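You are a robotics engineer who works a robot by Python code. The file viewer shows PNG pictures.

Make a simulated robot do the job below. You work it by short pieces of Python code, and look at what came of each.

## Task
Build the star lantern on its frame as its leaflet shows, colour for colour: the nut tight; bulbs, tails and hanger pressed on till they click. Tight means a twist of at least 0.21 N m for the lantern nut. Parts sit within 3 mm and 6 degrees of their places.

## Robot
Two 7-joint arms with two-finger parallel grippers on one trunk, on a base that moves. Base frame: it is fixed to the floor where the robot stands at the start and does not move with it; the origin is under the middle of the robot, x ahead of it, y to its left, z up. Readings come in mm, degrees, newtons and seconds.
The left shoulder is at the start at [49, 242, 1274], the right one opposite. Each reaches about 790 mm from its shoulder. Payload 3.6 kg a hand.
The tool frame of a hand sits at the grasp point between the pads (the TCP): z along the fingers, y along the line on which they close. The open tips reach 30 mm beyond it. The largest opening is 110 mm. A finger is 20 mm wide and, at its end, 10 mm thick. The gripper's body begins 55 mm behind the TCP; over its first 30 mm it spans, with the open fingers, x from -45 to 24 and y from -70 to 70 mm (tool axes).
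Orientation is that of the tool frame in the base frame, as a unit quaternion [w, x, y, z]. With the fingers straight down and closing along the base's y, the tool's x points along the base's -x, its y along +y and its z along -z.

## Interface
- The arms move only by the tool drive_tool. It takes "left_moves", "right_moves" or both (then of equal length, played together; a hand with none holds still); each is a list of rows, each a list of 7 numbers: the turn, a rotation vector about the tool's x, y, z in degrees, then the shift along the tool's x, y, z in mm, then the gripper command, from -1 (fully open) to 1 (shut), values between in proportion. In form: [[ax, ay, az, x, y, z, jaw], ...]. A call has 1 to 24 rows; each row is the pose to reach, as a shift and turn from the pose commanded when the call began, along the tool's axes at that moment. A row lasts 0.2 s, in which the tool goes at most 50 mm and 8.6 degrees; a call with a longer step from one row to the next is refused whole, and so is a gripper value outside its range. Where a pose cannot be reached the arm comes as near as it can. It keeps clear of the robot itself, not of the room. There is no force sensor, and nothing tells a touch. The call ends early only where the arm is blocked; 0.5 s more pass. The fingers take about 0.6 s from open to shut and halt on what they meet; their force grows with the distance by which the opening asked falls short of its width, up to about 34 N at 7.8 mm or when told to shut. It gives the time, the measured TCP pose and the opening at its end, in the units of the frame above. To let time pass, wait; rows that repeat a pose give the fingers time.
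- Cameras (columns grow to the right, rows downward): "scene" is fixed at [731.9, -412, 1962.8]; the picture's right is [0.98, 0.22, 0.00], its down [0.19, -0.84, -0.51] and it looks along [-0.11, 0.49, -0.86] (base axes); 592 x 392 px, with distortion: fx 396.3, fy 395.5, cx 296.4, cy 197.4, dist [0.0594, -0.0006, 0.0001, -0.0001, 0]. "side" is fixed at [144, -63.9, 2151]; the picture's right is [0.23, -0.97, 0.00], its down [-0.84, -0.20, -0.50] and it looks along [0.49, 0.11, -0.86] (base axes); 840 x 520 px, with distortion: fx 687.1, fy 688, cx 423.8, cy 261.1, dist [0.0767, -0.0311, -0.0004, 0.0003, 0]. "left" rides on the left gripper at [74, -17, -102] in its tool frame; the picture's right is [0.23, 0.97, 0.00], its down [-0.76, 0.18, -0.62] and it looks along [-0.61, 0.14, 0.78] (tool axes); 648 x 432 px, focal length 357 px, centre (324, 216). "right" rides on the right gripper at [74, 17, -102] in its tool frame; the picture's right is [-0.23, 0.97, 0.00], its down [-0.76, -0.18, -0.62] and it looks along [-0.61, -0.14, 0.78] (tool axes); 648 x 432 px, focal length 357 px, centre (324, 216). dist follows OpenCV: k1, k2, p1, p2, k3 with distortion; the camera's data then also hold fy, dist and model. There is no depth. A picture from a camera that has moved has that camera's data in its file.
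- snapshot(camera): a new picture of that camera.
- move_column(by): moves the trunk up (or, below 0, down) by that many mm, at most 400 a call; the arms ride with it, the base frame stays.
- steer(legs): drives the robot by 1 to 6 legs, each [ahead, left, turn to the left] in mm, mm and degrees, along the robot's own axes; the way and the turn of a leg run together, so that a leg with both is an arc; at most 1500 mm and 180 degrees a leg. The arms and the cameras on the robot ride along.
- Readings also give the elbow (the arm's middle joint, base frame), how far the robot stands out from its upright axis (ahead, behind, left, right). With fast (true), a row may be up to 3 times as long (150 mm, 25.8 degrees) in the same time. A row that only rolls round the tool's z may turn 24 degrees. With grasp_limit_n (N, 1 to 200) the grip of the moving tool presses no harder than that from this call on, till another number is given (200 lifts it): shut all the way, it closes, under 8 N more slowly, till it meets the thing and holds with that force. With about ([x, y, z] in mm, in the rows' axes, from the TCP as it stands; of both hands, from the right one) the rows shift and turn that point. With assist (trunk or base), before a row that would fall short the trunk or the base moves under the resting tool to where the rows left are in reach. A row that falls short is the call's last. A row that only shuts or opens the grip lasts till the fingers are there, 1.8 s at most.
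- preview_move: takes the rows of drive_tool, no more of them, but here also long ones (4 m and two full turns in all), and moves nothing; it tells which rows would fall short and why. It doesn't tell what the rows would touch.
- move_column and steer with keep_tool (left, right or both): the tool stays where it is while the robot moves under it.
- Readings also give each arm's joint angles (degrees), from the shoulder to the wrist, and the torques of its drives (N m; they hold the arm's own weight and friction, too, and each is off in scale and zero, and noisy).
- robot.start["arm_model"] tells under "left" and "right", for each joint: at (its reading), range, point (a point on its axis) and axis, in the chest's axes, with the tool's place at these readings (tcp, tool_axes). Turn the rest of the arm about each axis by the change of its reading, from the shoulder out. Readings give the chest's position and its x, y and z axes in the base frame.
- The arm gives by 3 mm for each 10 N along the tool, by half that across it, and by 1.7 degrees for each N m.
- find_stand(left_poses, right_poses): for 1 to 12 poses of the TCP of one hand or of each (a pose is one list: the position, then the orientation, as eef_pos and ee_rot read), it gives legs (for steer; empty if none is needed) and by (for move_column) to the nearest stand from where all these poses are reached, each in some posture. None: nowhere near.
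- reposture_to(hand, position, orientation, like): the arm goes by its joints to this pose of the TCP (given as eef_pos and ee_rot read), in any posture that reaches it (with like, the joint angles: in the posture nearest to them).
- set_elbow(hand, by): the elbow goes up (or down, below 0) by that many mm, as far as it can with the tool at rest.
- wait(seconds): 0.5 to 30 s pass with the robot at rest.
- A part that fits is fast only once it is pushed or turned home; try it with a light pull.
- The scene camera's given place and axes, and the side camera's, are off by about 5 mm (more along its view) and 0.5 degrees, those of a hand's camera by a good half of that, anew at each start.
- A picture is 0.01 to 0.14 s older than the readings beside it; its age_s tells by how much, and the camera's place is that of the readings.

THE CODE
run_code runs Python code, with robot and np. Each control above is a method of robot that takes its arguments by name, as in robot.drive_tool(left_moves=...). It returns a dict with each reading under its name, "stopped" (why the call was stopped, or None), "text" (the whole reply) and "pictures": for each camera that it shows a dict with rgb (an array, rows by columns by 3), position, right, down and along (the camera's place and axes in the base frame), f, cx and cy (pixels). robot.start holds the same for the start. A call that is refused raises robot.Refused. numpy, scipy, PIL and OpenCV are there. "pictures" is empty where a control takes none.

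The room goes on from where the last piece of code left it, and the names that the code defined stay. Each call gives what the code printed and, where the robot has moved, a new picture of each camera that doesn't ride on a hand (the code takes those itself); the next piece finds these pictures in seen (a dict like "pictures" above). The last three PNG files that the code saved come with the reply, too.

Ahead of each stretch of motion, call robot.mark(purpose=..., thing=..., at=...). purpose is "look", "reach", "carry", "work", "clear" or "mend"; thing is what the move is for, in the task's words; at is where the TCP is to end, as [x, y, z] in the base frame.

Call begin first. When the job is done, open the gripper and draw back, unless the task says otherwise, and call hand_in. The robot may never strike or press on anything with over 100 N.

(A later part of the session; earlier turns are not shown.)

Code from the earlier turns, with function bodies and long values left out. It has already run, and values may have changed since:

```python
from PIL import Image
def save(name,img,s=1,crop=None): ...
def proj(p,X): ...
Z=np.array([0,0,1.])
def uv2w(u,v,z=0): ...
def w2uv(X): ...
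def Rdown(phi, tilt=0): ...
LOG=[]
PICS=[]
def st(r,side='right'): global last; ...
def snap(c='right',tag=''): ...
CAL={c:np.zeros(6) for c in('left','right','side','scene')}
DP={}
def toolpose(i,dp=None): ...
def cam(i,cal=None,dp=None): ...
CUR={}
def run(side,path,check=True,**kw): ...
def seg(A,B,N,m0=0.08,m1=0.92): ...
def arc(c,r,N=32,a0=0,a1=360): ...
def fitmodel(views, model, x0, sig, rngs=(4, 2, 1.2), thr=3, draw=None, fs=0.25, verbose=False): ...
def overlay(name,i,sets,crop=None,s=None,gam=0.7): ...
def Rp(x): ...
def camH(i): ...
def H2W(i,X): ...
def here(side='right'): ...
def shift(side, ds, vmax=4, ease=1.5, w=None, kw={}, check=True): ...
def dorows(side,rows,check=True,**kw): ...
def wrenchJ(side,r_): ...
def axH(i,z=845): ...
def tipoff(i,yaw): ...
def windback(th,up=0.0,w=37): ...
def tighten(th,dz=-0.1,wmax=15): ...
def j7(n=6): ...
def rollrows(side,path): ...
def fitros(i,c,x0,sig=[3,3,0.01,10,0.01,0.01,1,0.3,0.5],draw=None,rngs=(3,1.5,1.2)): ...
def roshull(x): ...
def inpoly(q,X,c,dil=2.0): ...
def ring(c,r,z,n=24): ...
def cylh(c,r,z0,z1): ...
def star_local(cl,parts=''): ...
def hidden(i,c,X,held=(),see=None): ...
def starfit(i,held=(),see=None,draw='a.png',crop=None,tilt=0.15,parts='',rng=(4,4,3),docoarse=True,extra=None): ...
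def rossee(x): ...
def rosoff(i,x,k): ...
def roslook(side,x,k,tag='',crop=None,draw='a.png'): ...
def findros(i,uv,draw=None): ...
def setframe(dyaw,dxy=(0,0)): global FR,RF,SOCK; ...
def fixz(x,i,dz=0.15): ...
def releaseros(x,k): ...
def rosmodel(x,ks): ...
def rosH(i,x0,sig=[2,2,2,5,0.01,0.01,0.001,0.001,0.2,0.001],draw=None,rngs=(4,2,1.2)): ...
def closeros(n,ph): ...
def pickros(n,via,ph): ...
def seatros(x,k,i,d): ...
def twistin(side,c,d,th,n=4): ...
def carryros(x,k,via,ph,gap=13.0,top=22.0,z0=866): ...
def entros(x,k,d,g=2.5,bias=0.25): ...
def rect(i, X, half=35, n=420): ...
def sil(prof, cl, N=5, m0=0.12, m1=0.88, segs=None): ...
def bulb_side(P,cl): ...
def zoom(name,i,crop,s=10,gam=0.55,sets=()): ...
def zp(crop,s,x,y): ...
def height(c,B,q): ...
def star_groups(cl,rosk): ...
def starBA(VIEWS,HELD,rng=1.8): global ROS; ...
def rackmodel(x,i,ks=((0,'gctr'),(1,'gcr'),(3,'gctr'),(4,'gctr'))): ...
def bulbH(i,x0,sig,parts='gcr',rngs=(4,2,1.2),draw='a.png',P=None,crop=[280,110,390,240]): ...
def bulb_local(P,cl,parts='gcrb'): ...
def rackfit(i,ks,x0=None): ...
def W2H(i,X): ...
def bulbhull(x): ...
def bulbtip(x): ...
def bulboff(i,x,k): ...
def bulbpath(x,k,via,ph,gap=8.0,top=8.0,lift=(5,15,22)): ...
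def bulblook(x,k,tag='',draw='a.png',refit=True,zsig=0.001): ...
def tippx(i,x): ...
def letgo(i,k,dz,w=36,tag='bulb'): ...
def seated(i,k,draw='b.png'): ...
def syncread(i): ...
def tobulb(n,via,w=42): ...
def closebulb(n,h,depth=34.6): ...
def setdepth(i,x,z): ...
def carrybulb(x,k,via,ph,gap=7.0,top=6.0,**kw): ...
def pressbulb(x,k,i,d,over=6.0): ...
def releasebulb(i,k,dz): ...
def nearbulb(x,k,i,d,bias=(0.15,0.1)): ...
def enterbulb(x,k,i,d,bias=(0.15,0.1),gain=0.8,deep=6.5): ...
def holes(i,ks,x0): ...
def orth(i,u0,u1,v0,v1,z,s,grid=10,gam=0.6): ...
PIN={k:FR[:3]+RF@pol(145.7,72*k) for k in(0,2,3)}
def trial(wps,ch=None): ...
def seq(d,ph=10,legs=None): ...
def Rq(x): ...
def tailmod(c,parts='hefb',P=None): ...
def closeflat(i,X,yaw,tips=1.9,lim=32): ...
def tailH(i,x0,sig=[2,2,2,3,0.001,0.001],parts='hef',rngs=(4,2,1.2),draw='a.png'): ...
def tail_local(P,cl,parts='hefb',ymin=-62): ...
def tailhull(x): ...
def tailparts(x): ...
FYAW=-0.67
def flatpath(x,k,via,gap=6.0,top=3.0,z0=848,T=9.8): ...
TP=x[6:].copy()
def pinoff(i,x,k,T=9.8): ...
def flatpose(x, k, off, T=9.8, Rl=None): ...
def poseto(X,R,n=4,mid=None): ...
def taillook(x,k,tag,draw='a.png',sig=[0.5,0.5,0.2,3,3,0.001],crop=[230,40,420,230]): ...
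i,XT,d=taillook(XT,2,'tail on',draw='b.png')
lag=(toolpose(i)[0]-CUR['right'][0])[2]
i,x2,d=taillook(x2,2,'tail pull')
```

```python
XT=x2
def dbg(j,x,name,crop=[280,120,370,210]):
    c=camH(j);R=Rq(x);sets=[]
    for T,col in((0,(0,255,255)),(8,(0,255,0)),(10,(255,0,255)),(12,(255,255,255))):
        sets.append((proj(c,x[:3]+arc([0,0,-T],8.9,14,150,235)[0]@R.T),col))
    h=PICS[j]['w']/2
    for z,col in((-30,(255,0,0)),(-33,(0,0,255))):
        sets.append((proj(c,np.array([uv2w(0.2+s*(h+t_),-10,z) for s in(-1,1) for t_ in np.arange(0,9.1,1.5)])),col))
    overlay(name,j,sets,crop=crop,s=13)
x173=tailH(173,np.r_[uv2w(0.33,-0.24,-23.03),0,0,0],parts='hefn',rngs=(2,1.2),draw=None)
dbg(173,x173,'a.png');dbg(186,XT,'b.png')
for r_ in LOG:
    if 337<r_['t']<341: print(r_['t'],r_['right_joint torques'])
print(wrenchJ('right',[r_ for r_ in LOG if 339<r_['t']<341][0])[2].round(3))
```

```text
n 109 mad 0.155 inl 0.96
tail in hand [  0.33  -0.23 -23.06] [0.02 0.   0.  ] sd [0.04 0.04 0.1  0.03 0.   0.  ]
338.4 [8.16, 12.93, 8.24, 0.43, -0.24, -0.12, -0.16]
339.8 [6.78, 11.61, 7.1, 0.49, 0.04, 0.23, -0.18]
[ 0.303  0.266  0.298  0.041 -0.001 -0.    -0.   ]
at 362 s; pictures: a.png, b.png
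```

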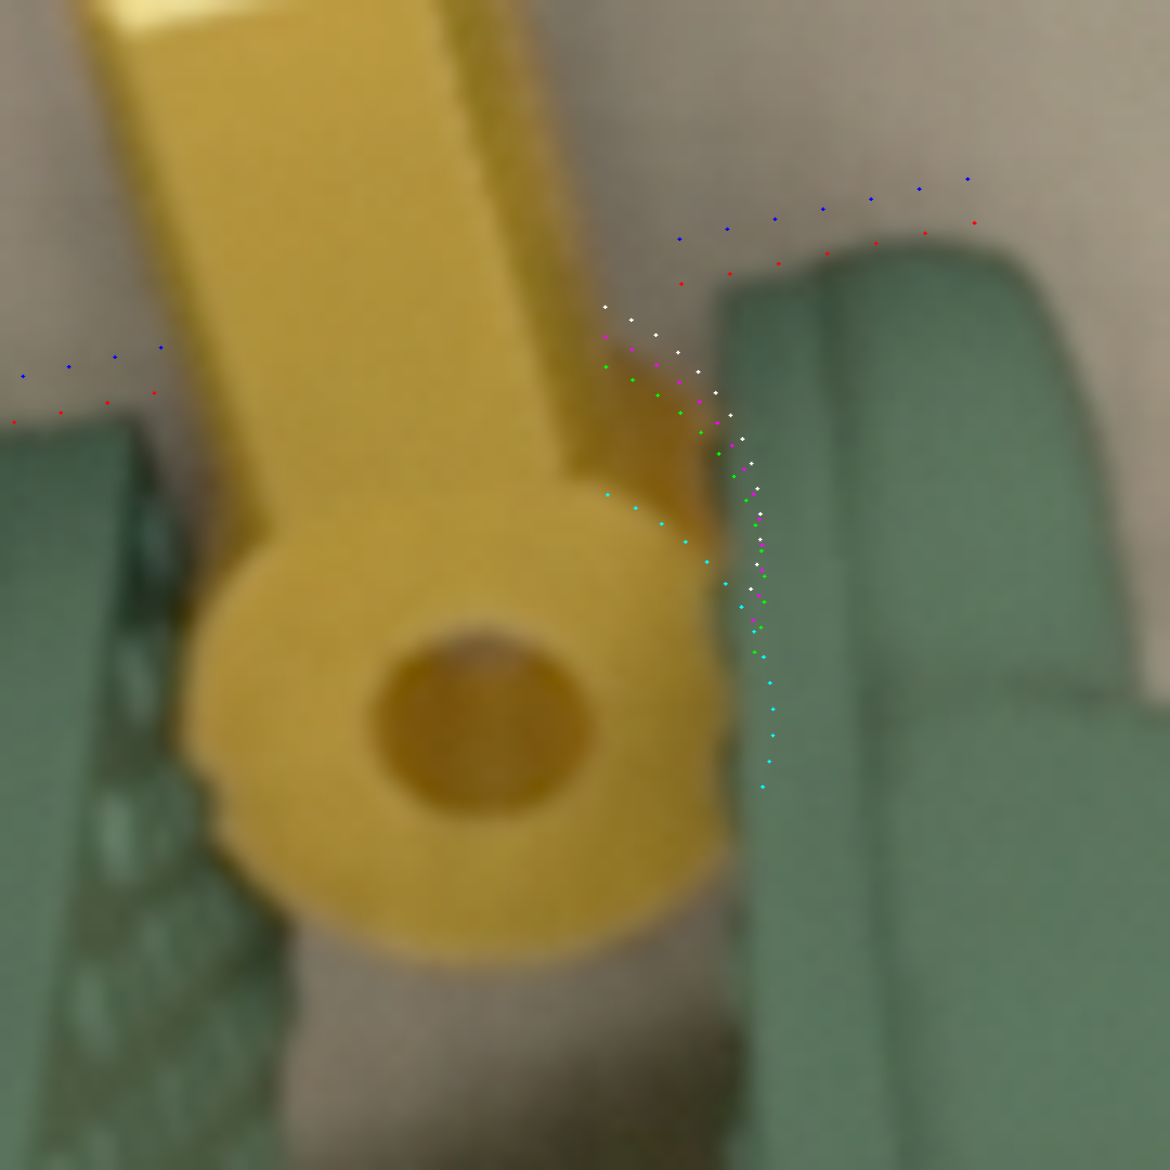

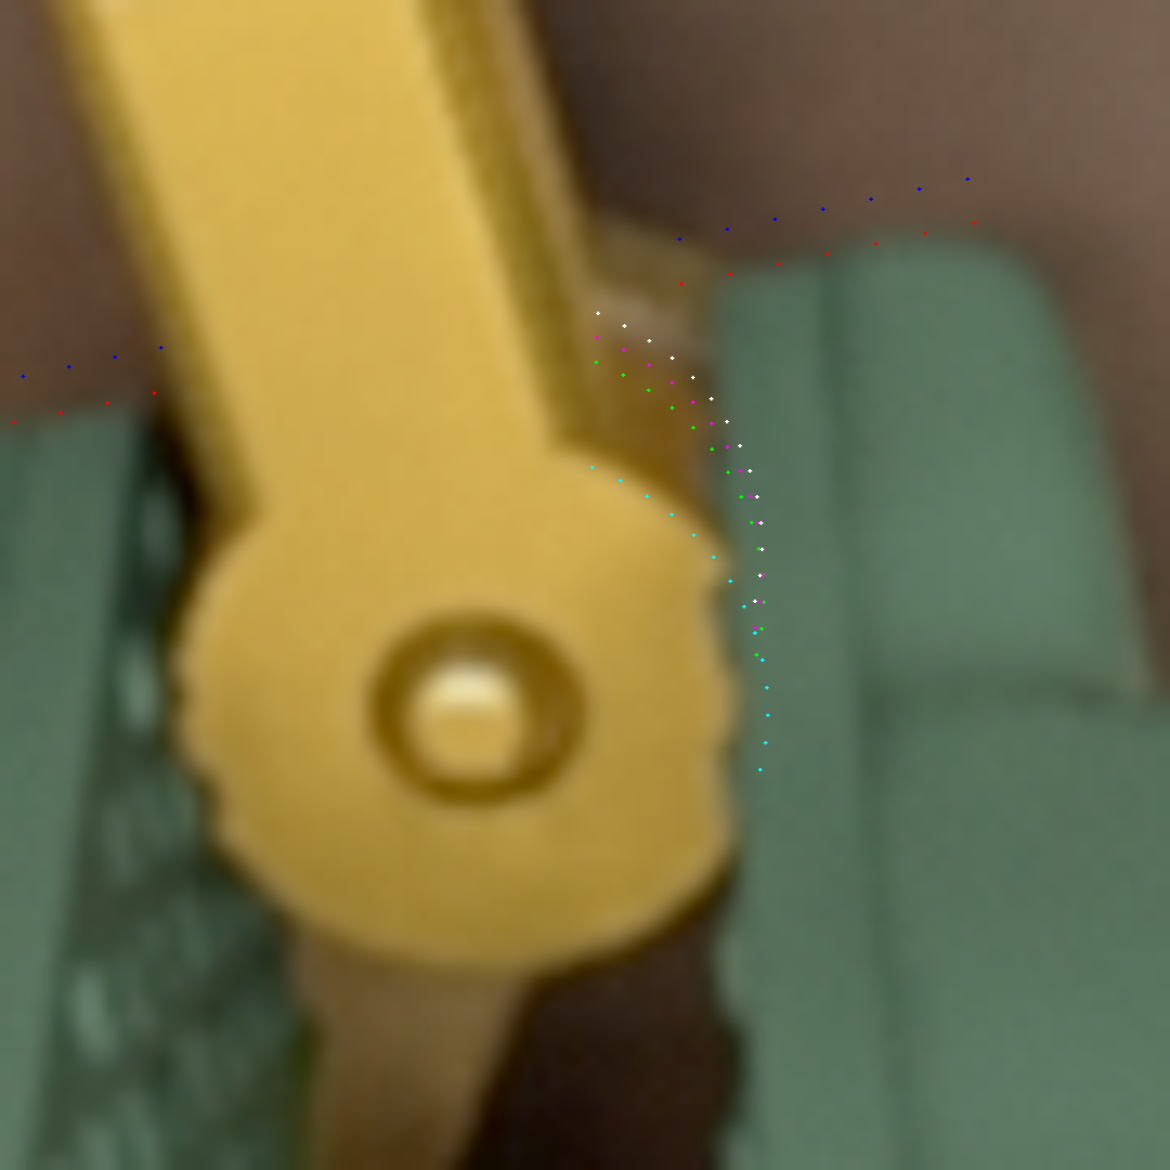

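```python
for j,p in enumerate(PICS):
    if p['cam'] in('right','left') and 'tcp' in p and toolpose(j,np.zeros(6))[0][2]<836:
        print(j,p['cam'],p['tag'],w2uv(toolpose(j,np.zeros(6))[0]).round(1),'dp z',DP[j][2].round(2) if j in DP else None,'w',p['w'])
prev=None
for r_ in LOG:
    if r_['right_eef_pos'][2]<836: print(r_['t'],w2uv(r_['right_eef_pos']).round(1),r_['right_grip_width'],r_['right_joint torques'][:4])
```

```text
11 right grip red [607.2 357.8 830.9] dp z -0.18 w 45.4
17 right grip yellow [518.1 512.2 831.2] dp z -0.05 w 45.9
20 right grip green [530.5 369.7 830.6] dp z None w 46.2
23 right grip purple [691.1 350.  830.5] dp z None w 45.4
26 right grip blue [605.2 499.5 832.6] dp z None w 47.0
31 right grip disc [783.1 711.7 830.2] dp z None w 52.2
42 left grip nut [-320.2  595.3  829.8] dp z None w 25.1
80 left at w5 [-306.4  480.1  830.8] dp z None w 54.9
81 left grip w5 [-307.   480.1  829.4] dp z None w 41.6
88 right at w2 [575.  615.4 830.3] dp z None w 55.1
89 right grip w2 [575.2 615.5 830.1] dp z None w 41.6
96 right at w1 [508.3 653.3 831. ] dp z None w 54.5
97 right grip w1 [508.3 653.9 831.3] dp z None w 41.3
106 right at w3 [678.2 648.2 830.6] dp z None w 55.7
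107 right grip w3 [678.3 648.2 831. ] dp z None w 41.7
117 right at w4 [759.7 635.6 829.6] dp z None w 55.0
118 right grip w4 [759.6 634.9 830.8] dp z None w 41.6
172 right at t1 [690.4 549.3 834.6] dp z None w 36.2
173 right grip t1 [689.3 548.6 829.9] dp z None w 16.6
13.2 [607.2 356.3 831.9] 58.0 [6.31, 9.82, 6.68, 1.18]
14.4 [607.2 356.8 831.9] 45.4 [6.57, 9.77, 6.59, 0.87]
23.7 [518.  511.2 830.9] 58.1 [12.07, 4.9, 6.91, 2.95]
24.8 [517.6 511.2 831.3] 45.9 [12.11, 4.73, 7.16, 2.81]
33.5 [530.2 369.7 831.9] 57.7 [7.02, 7.45, 6.45, 1.88]
34.6 [530.3 369.7 831.8] 46.2 [7.35, 7.13, 6.46, 2.19]
45.2 [692.5 350.2 830.3] 58.1 [3.91, 8.72, 7.01, 2.45]
46.4 [691.1 350.2 830.2] 45.4 [4.05, 9.3, 6.81, 2.36]
55.4 [604.3 500.6 832.9] 58.1 [11.24, 8.11, 6.36, 3.69]
56.7 [604.2 500.5 833. ] 47.0 [10.88, 7.11, 6.69, 3.02]
79.2 [782.5 711.1 830.8] 67.8 [9.53, 11.96, 5.32, 3.23]
80.4 [782.7 711.1 830.8] 52.2 [10.85, 12.1, 5.3, 2.89]
203.4 [575.5 615.  830.3] 55.1 [9.65, 10.25, 7.41, 1.9]
204.8 [575.3 614.7 830.4] 41.6 [9.16, 10.24, 7.12, 2.43]
215.5 [508.2 653.2 831.1] 54.5 [12.99, 6.98, 6.94, 2.7]
216.8 [507.8 653.6 832.2] 41.3 [13.0, 6.96, 6.92, 2.9]
228.3 [678.8 647.  829.7] 55.7 [9.32, 12.3, 7.52, 2.17]
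229.8 [679.  647.1 830.2] 41.7 [8.4, 11.93, 7.37, 1.68]
244.8 [759.5 634.7 831.5] 55.0 [5.71, 13.93, 6.38, -0.9]
246.2 [759.2 634.5 831.4] 41.6 [6.18, 11.9, 5.92, -0.57]
338.4 [690.1 549.5 835.3] 36.2 [8.16, 12.93, 8.24, 0.43]
339.8 [689.5 548.5 831. ] 16.6 [6.78, 11.61, 7.1, 0.49]
at 362 s; pictures: none, as the robot has not moved
```

```python
print(CAL['right'],CAL['left'])
print([(j,p.get('w')) for j,p in enumerate(PICS) if p['cam']=='right' and p.get('w',0)>50])
def finger_model(x,i):
    u0,y0,cin,zt=x[:4];h=PICS[i]['w']/2+cin;M=[]
    for s in(-1,1):
        M.append((*seg(uv2w(u0+s*(h+0.5),y0,zt),uv2w(u0+s*(h+2.8),y0,zt),4,0,1),'edge',None))
        M.append((*seg(uv2w(u0+s*(h+x[4]),y0,zt+8),uv2w(u0+s*(h+x[4]+x[5]),y0,zt+22),8,0,1),'edge',None))
    M.append((*seg(uv2w(u0-h,y0,zt+1),uv2w(u0-h,y0,zt+5),4,0,1),'edge',None))
    M.append((*seg(uv2w(u0+h,y0+3,zt),uv2w(u0+h,y0+17,zt),8,0,1),'edge',None))
    return M
for j in(0,4,88,172):
    c=camH(j);q=proj(c,np.vstack([m[0] for m in finger_model([0.1,-10,0.6,-29.8,9,1],j)]));print(j,PICS[j]['w'],q.min(0).round(),q.max(0).round())
overlay('a.png',4,[(proj(camH(4),np.vstack([m[0] for m in finger_model([0.1,-10,0.6,-29.8,9,1],4)])),(0,255,255))],crop=[120,60,540,260],s=4)
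overlay('b.png',0,[(proj(camH(0),np.vstack([m[0] for m in finger_model([0.1,-10,0.6,-29.8,9,1],0)])),(0,255,255))],crop=[120,60,540,260],s=4)
```

```text
[-0.49861721  2.16563167  3.45440931 -0.10250699  0.02731743 -0.32735418] [-3.9514431   4.41963782  4.46280695 -0.35144494 -0.23458356 -0.1649491 ]
[(0, 109.7), (4, 109.7), (10, 58.0), (30, 73.1), (31, 52.2), (32, 52.2), (33, 52.2), (34, 52.2), (35, 52.2), (36, 52.1), (38, 60.5), (87, 60.5), (88, 55.1), (95, 51.5), (96, 54.5), (105, 51.6), (106, 55.7), (116, 51.5), (117, 55.0), (126, 51.5)]
0 109.7 [140. 114.] [506. 209.]
4 109.7 [140. 114.] [506. 209.]
88 55.1 [208. 130.] [421. 195.]
172 36.2 [233. 135.] [393. 191.]
at 362 s; pictures: a.png, b.png
```

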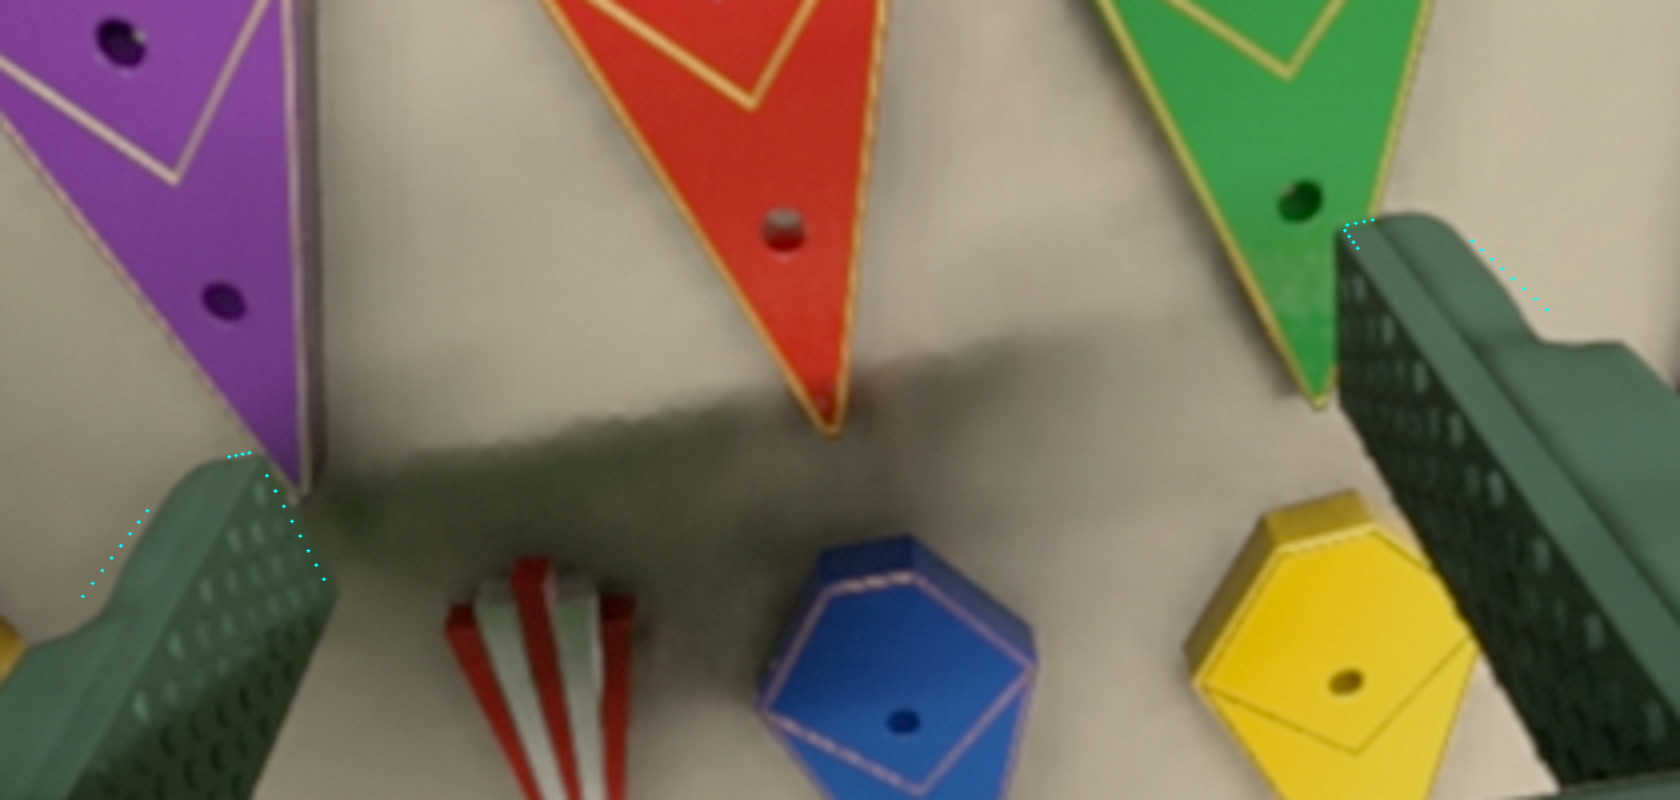

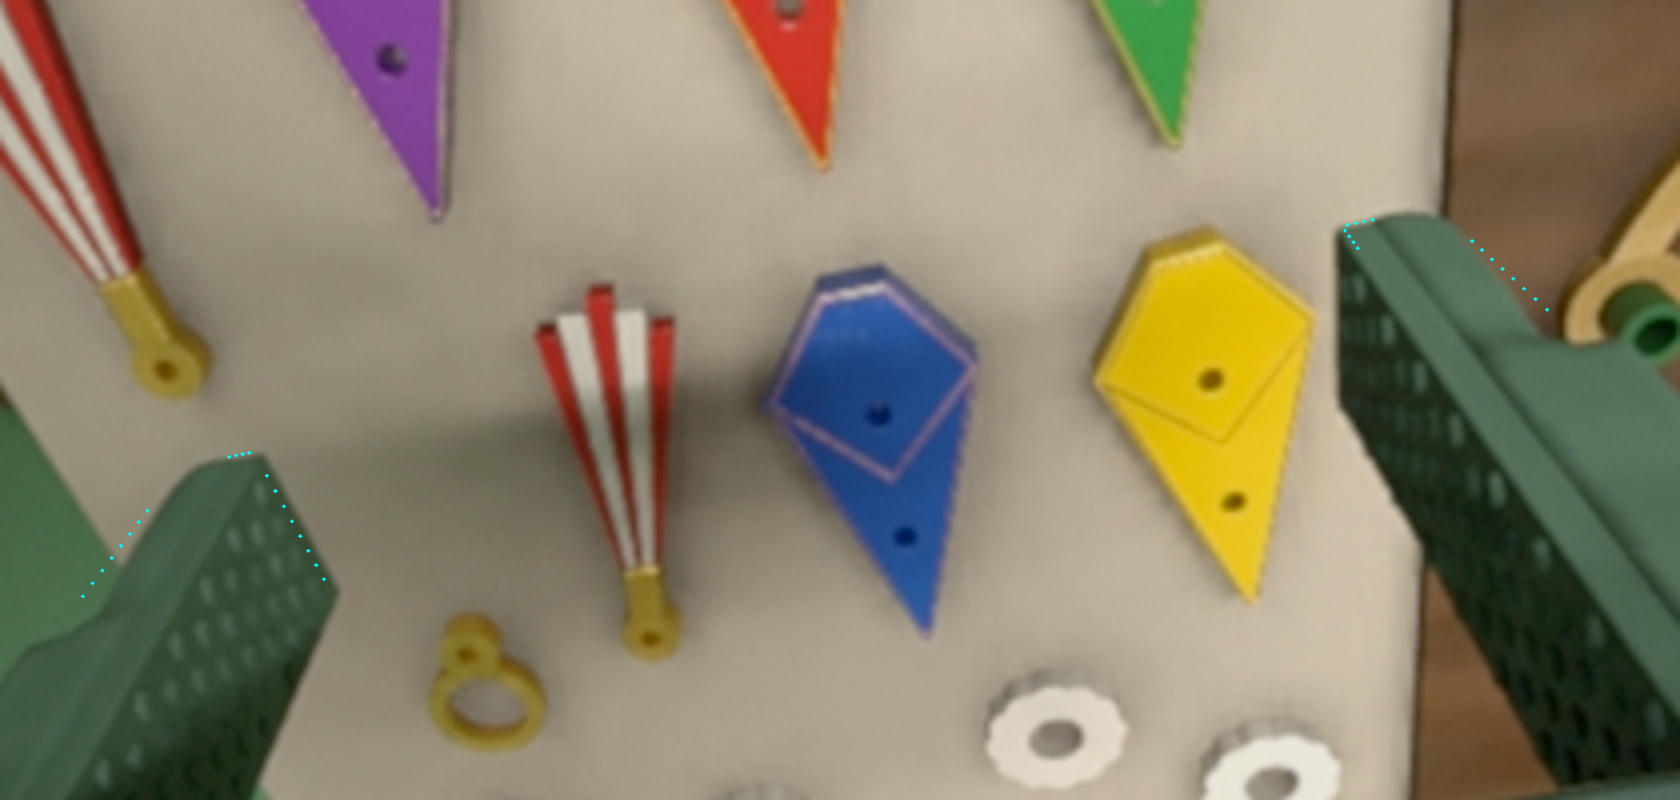

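```python
def finger_model(x,i):
    u0,y0,cin,zt,y1=x[:5];h=PICS[i]['w']/2+cin;M=[]
    for s in(-1,1):
        M.append((*seg(uv2w(u0+s*(h+0.7),y0,zt),uv2w(u0+s*(h+2.8),y0,zt),4,0,1),'edge',None))
        if s==1 or PICS[i]['w']>50:
            M.append((*seg(uv2w(u0+s*h,y0+3,zt),uv2w(u0+s*h,y0+17,zt),10,0,1),'edge',None))
            M.append((*seg(uv2w(u0+s*h,y1,zt+3),uv2w(u0+s*h,y1,zt+12),6,0,1),'edge',None))
    return M
js=[0,4,30,38,87,10,137,154,163,172,127,144]
sv={j:PICS[j].get('mask') for j in js}
for j in js: PICS[j]['mask']=np.zeros((432,648),np.uint8)
xf,sd=fitmodel([(j,camH(j)) for j in js],finger_model,np.array([0.1,-9.5,0.5,-31,10.5]),[1,3,1,4,3],rngs=(3,2,1.5),thr=1.5,verbose=True)
for j in js: PICS[j].pop('mask')
print(xf.round(2),sd.round(2))
ims=[]
for j,cr in((4,[130,150,230,240]),(4,[430,90,530,180]),(172,[230,135,330,225])):
    overlay('t.png',j,[(proj(camH(j),np.vstack([m[0] for m in finger_model(xf,j)])),(0,255,255))],crop=cr,s=6);ims.append(np.array(Image.open('t.png')))
save('a.png',np.hstack(ims))
```

```text
n 380 mad 0.297 inl 0.9
[  0.2   -9.05   0.51 -31.4   10.14] [0.02 0.07 0.04 0.13 0.09]
at 362 s; pictures: t.png, a.png
```

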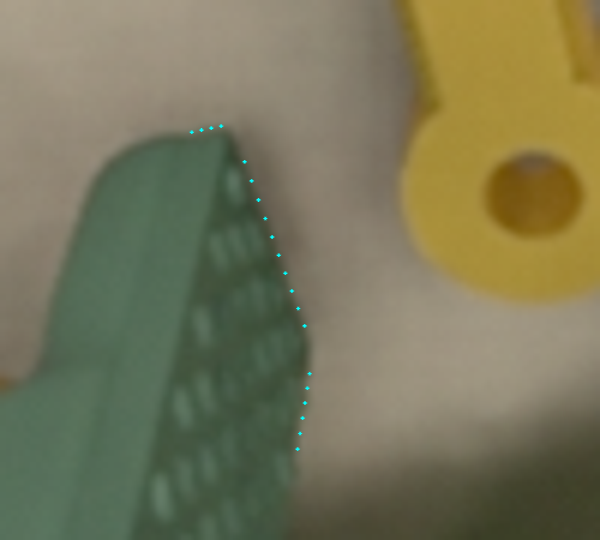

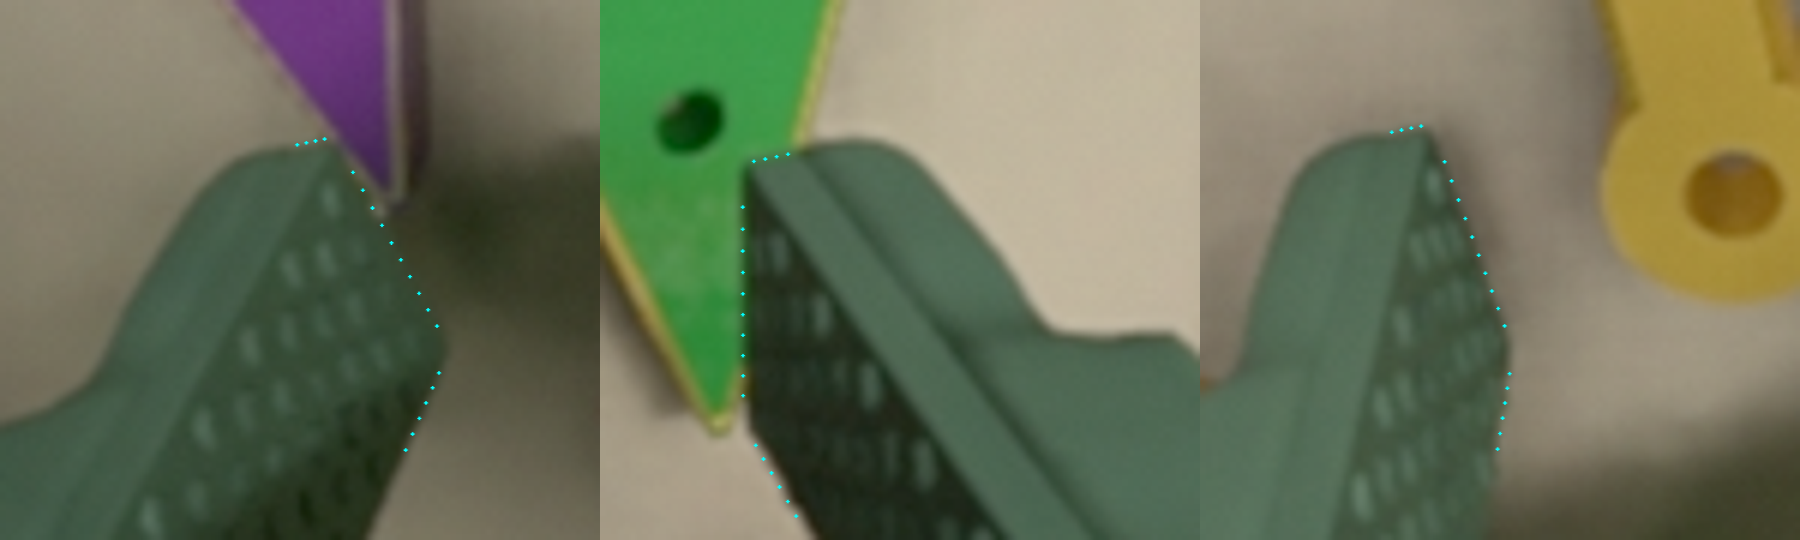

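```python
TP=TP*0.992;TP[2]=10.0
XT=tailH(186,XT,[0.5,0.5,1,3,3,0.001],parts='hefn',rngs=(2,1.2),draw=None)
robot.mark(purpose='mend',thing='tail',at=uv2w(*(here()+[0,-2,3.5])).tolist())
x0,R0=CUR['right'];pv=H2W(186,XT[:3]-3*Rp(XT)[:,2])[0]-toolpose(186)[0]
d1=R0.T@uv2w(0,0.3,-1.0)
r=dorows('right',[[0,0,0,*d1,1.0],[0,0,0,*d1,1-23/55]])
x0,R0=CUR['right'];Rn=Rdown(FYAW);A=Rn@R0.T
X=x0+pv-A@pv+uv2w(0,0,4.0);print(w2uv(X))
r=run('right',poseto(X,Rn,3))
x0=np.r_[uv2w(0.3,0,-26),0,4,0]
i,x2,d=taillook(x0,2,'tail loose',sig=[2,2,2,3,4,0.001])
```

```text
n 108 mad 0.149 inl 0.97
tail in hand [  0.24  -1.15 -22.36] [ 2.11  4.53 -0.  ] sd [0.05 0.05 0.13 0.04 0.14 0.  ]
right t 362.6 stop None tcp [235.5 412.3 847.6] phi -2.56 zax [-0.09 -4.77] w 22.8 q [62.8, 16.4, -66.2, 99.7, 109.2, -132.3, 146.1] elb [515. 421. 978.]
[235.31187371 411.4673033  850.35680912]
right t 363.7 stop None tcp [235.2 410.8 851. ] phi -0.67 zax [0.06 0.1 ] w 22.8 q [62.9, 16.2, -67.5, 102.9, 106.2, -134.4, 147.9] elb [518. 423. 975.]
pic 187 right tail loose
n 115 mad 0.151 inl 0.96
tail in hand [  0.36  -0.6  -24.37] [-0.38  5.88 -0.  ] sd [0.05 0.05 0.12 0.04 0.14 0.  ]
sd [0.07 0.02 0.09 0.02 0.04 0.03]
n 135 mad 0.168 inl 0.91
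hand [235.14 411.45 850.85] -0.94 dp [-0.48  0.64  0.06] [ 0.08  0.02 -0.21]
offset [-0.06  0.35 -7.97] yaw vs frame -0.64 pitch (eye up) 6.04 actual-cmd [-0.17 -0.02  0.49] [14.48, -1.24, 7.12, 3.02, -0.26, -0.13, -0.18]
at 364 s; pictures: scene, side, a.png
```

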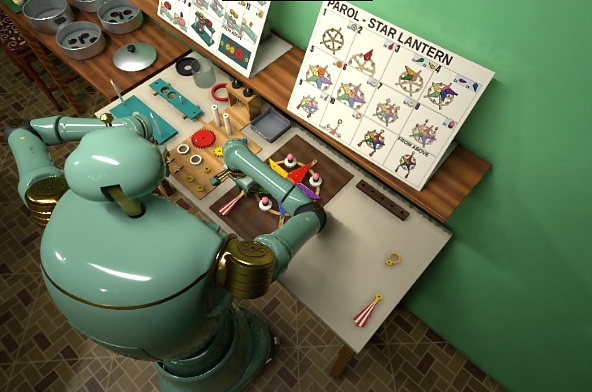

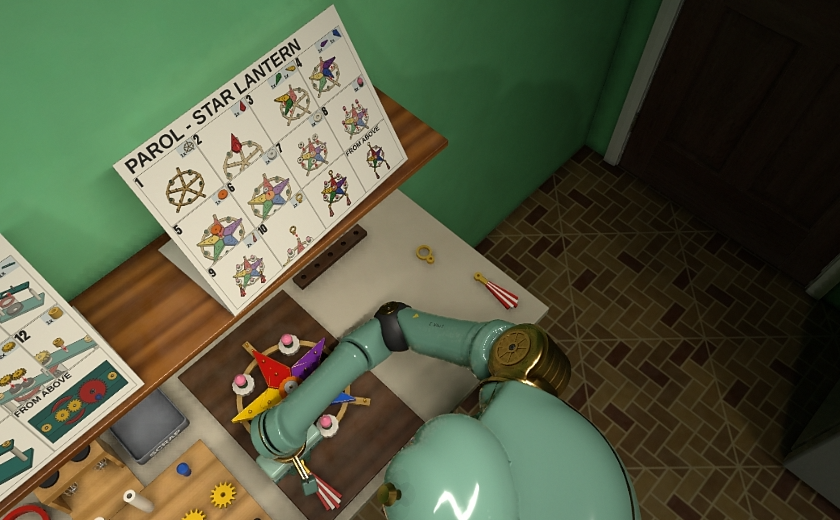

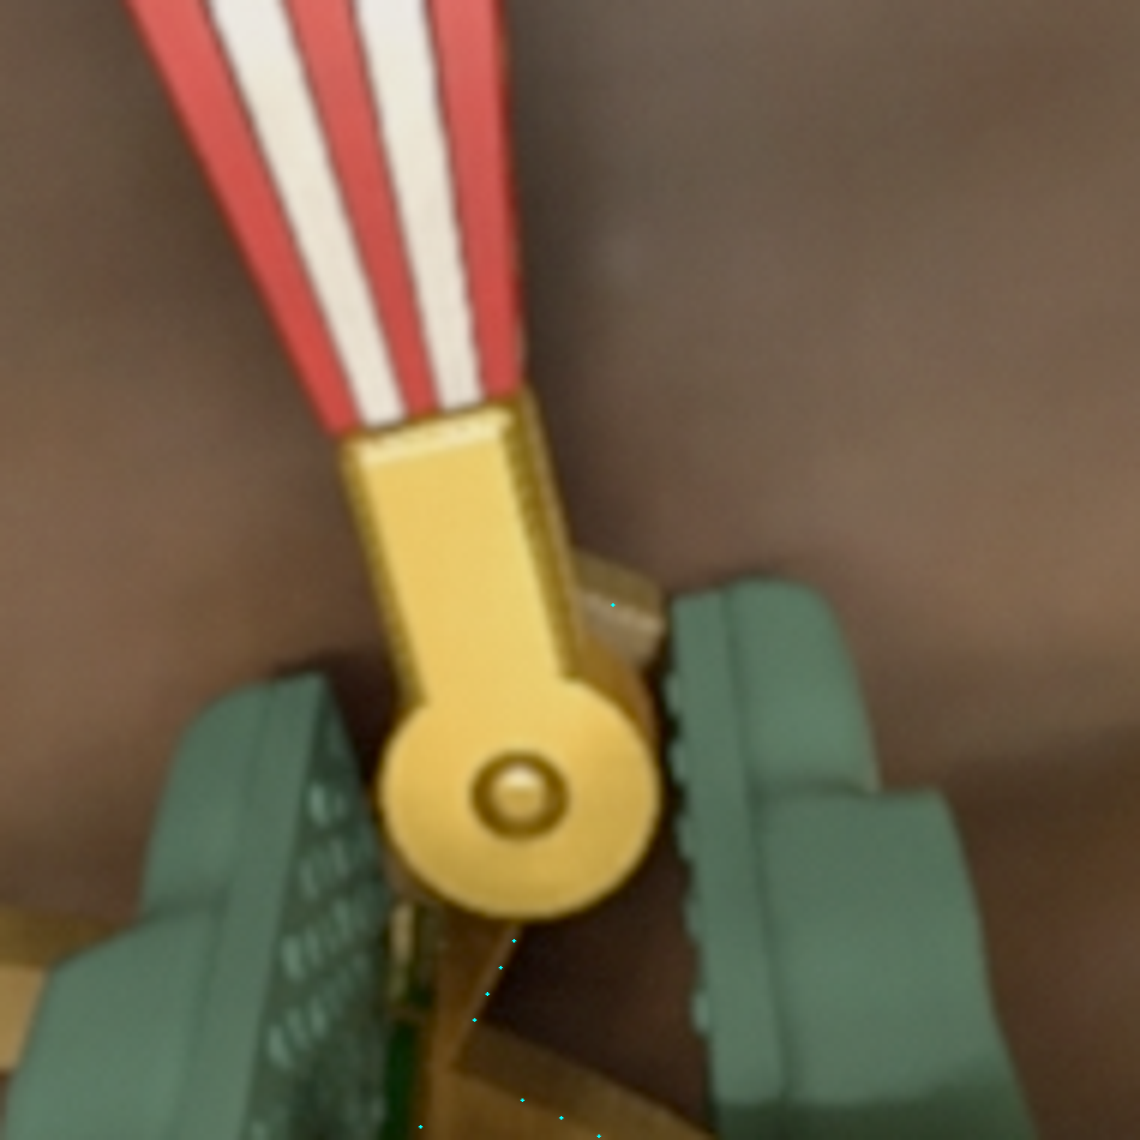

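```python
for j,xx in((186,XT),(187,x2)):
    a=tailH(j,xx,[2,2,2,3,4,0.001],parts='hfn',rngs=(2,1.2),draw=None);print(pinoff(j,a,2,10).round(2))
c=camH(187)
x,sd=fitmodel([(187,c)],tailmod(c,'hefn'),np.r_[a,TP],[2,2,2,3,4,0.001,0.5,0.3]+[0.001]*9,rngs=(2,1.2),thr=1.5,verbose=True);print(w2uv(x[:3]).round(2),x[3:8].round(2),sd[:8].round(2))
# pin tip
for j in(181,185,186,187):
    c=cam(j);q=proj(c,arc(PIN[2]+11.7*Z,1.6,16)[0]);overlay('t.png',j,[(q,(0,255,255))],crop=[300,158,335,190],s=12)
    if j==181: ims=[]
    ims.append(np.array(Image.open('t.png')))
save('a.png',np.hstack(ims))
```

```text
n 100 mad 0.145 inl 1.0
tail in hand [  0.27  -1.13 -22.48] [ 2.07  4.33 -0.  ] sd [0.05 0.05 0.13 0.04 0.15 0.  ]
[-0.25 -0.62 -9.82]
n 97 mad 0.129 inl 1.0
tail in hand [  0.55  -0.3  -25.37] [-0.53  5.12 -0.  ] sd [0.05 0.05 0.13 0.03 0.15 0.  ]
[ 0.13  0.54 -9.18]
n 114 mad 0.136 inl 1.0
[  0.55  -0.3  -25.35] [-0.51  5.21 -0.    9.2   3.31] [0.06 0.05 0.14 0.03 0.15 0.   0.03 0.02]
at 364 s; pictures: t.png, a.png
```

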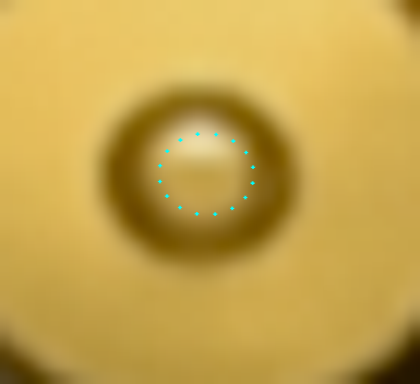

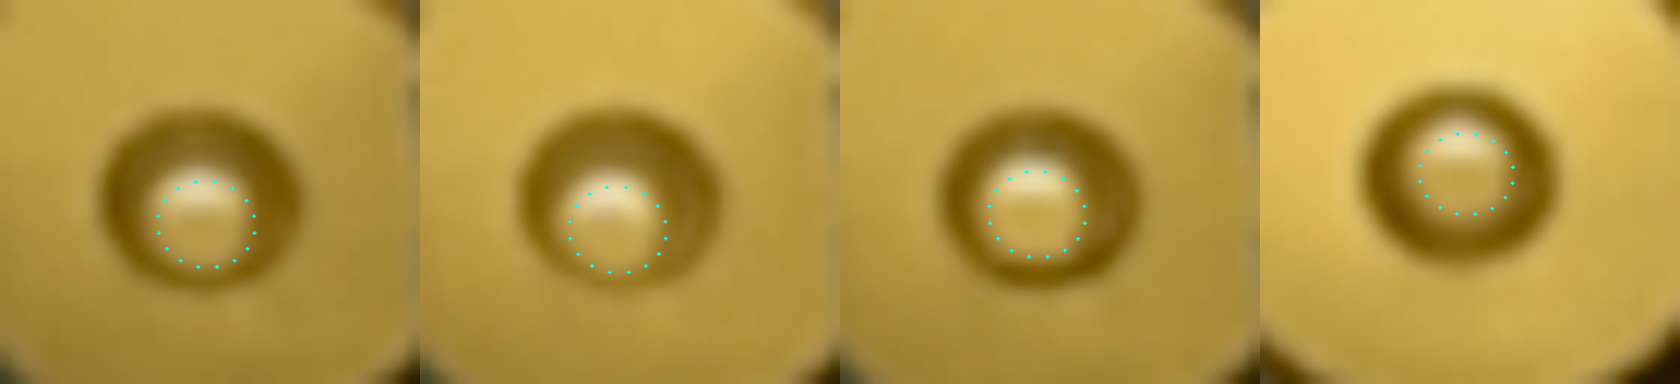

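```python
TP=TP/0.992*0.996;TP[2]=10.0;TP[0]=9.05
robot.mark(purpose='mend',thing='tail',at=CUR['right'][0].tolist())
r=dorows('right',[[0,0,0,0,0,0,1.0]]*2,grasp_limit_n=32)
i,XT,d=taillook(np.r_[uv2w(0.4,-0.1,-25.9),-0.5,5.2,0],2,'tail regrip',sig=[2,2,2,3,4,0.001])
print([list(r_['pictures'].keys()) for r_ in LOG[-6:]])
```

```text
right t 364.4 stop None tcp [235.6 410.6 850.7] phi -0.25 zax [-0.04  0.16] w 16.7 q [62.8, 16.2, -67.5, 103.0, 106.2, -134.5, 147.5] elb [518. 423. 975.]
pic 188 right tail regrip
n 108 mad 0.144 inl 0.98
tail in hand [  0.39   0.16 -25.81] [-0.49  5.56 -0.  ] sd [0.06 0.05 0.13 0.03 0.15 0.  ]
sd [0.1  0.03 0.11 0.03 0.05 0.03]
n 132 mad 0.167 inl 0.92
hand [235.46 411.23 850.5 ] -0.51 dp [-0.3   0.26  0.1 ] [ 0.08 -0.06 -0.32]
offset [ 0.31  0.9  -9.76] yaw vs frame -0.33 pitch (eye up) 5.79 actual-cmd [ 0.15 -0.24  0.15] [13.57, -0.85, 6.94, 2.82, -0.06, 0.02, -0.2]
Traceback (most recent call last):
  File "code237", line 5, in <module>
    print([list(r_['pictures'].keys()) for r_ in LOG[-6:]])
                ~~^^^^^^^^^^^^
KeyError: 'pictures'
at 364 s; pictures: scene, side, a.png
```

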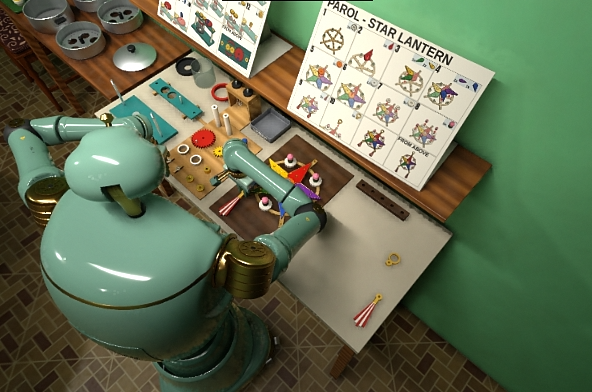

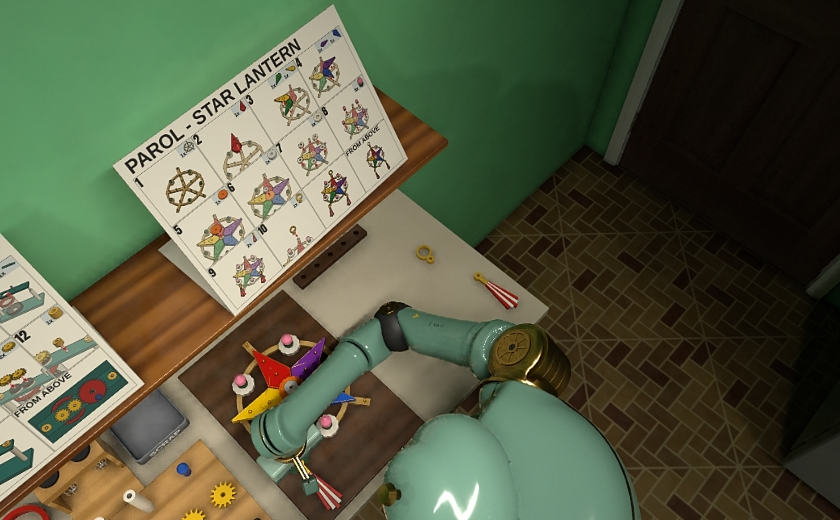

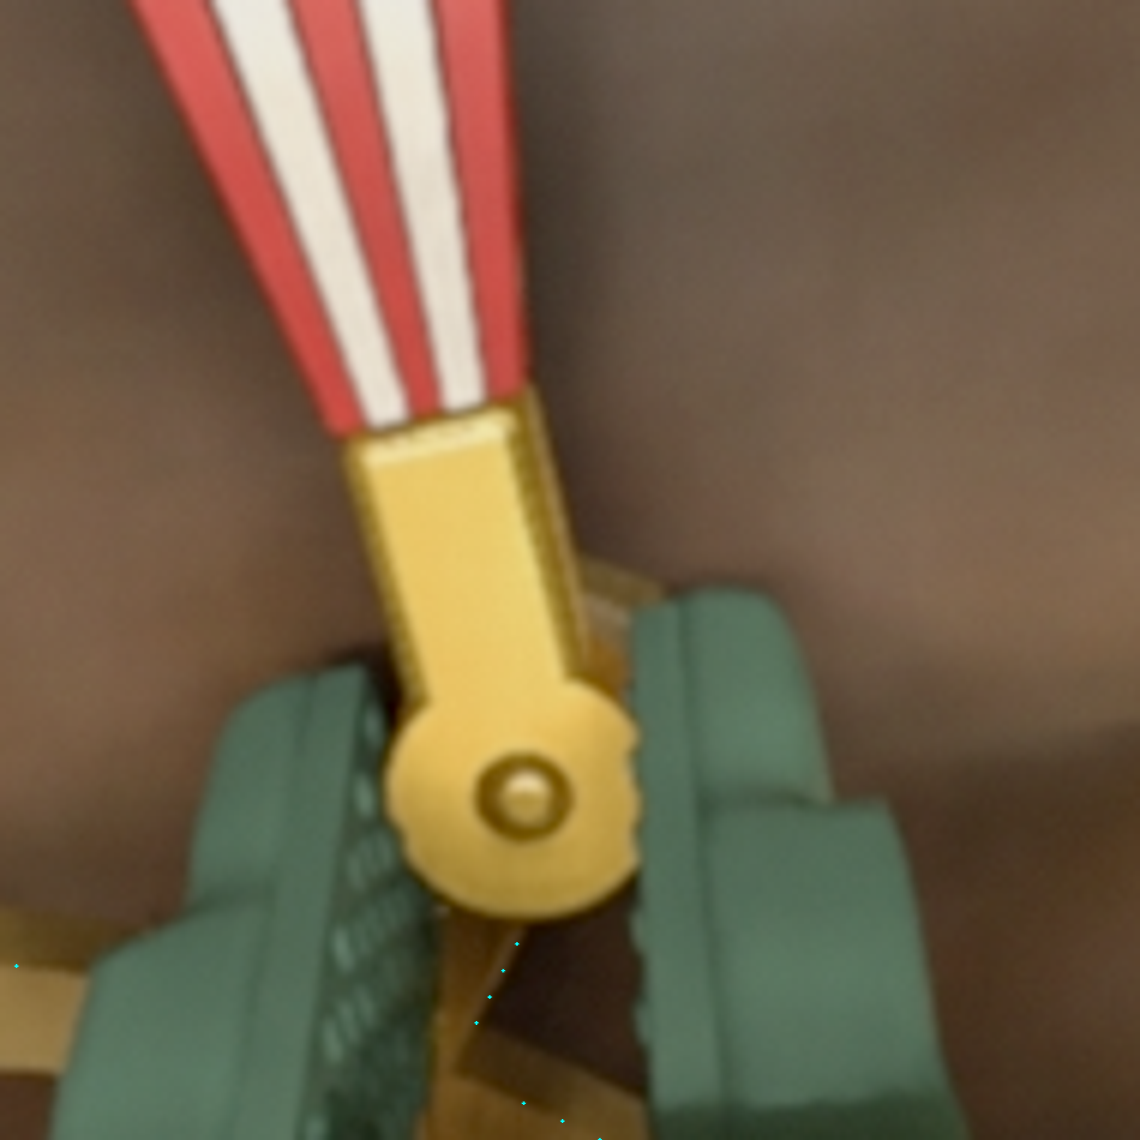

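```python
import inspect
i,x,d=taillook(XT,2,'t1 again',draw='a.png')
zoom('b.png',i,[200,0,450,260],4) if False else None
print(PICS[i].keys())
from PIL import Image
Image.fromarray(PICS[i]['rgb']).resize((1296,864),Image.LANCZOS).save('b.png')
s=snap('scene','x');Image.fromarray(PICS[-1]['rgb']).resize((1184,784),Image.LANCZOS).save('c.png')
```

```text
pic 189 right t1 again
n 107 mad 0.15 inl 0.99
tail in hand [  0.39   0.15 -25.78] [-0.5   5.57 -0.  ] sd [0.04 0.04 0.09 0.03 0.14 0.  ]
sd [0.1  0.03 0.11 0.03 0.05 0.03]
n 133 mad 0.276 inl 0.93
hand [235.45 411.19 850.56] -0.5 dp [-0.31  0.22  0.15] [ 0.08 -0.04 -0.3 ]
offset [ 0.29  0.84 -9.67] yaw vs frame -0.32 pitch (eye up) 5.81 actual-cmd [ 0.13 -0.28  0.2 ] [13.57, -0.85, 6.94, 2.82, -0.06, 0.02, -0.2]
dict_keys(['position', 'right', 'down', 'along', 'f', 'cx', 'cy', 'age_s', 'rgb', 'cam', 'tag', 'tcp', 'Rt', 'w', 'spl', 'read', 'mask', 'grad'])
pic 190 scene x
at 364 s; pictures: a.png, b.png, c.png
```

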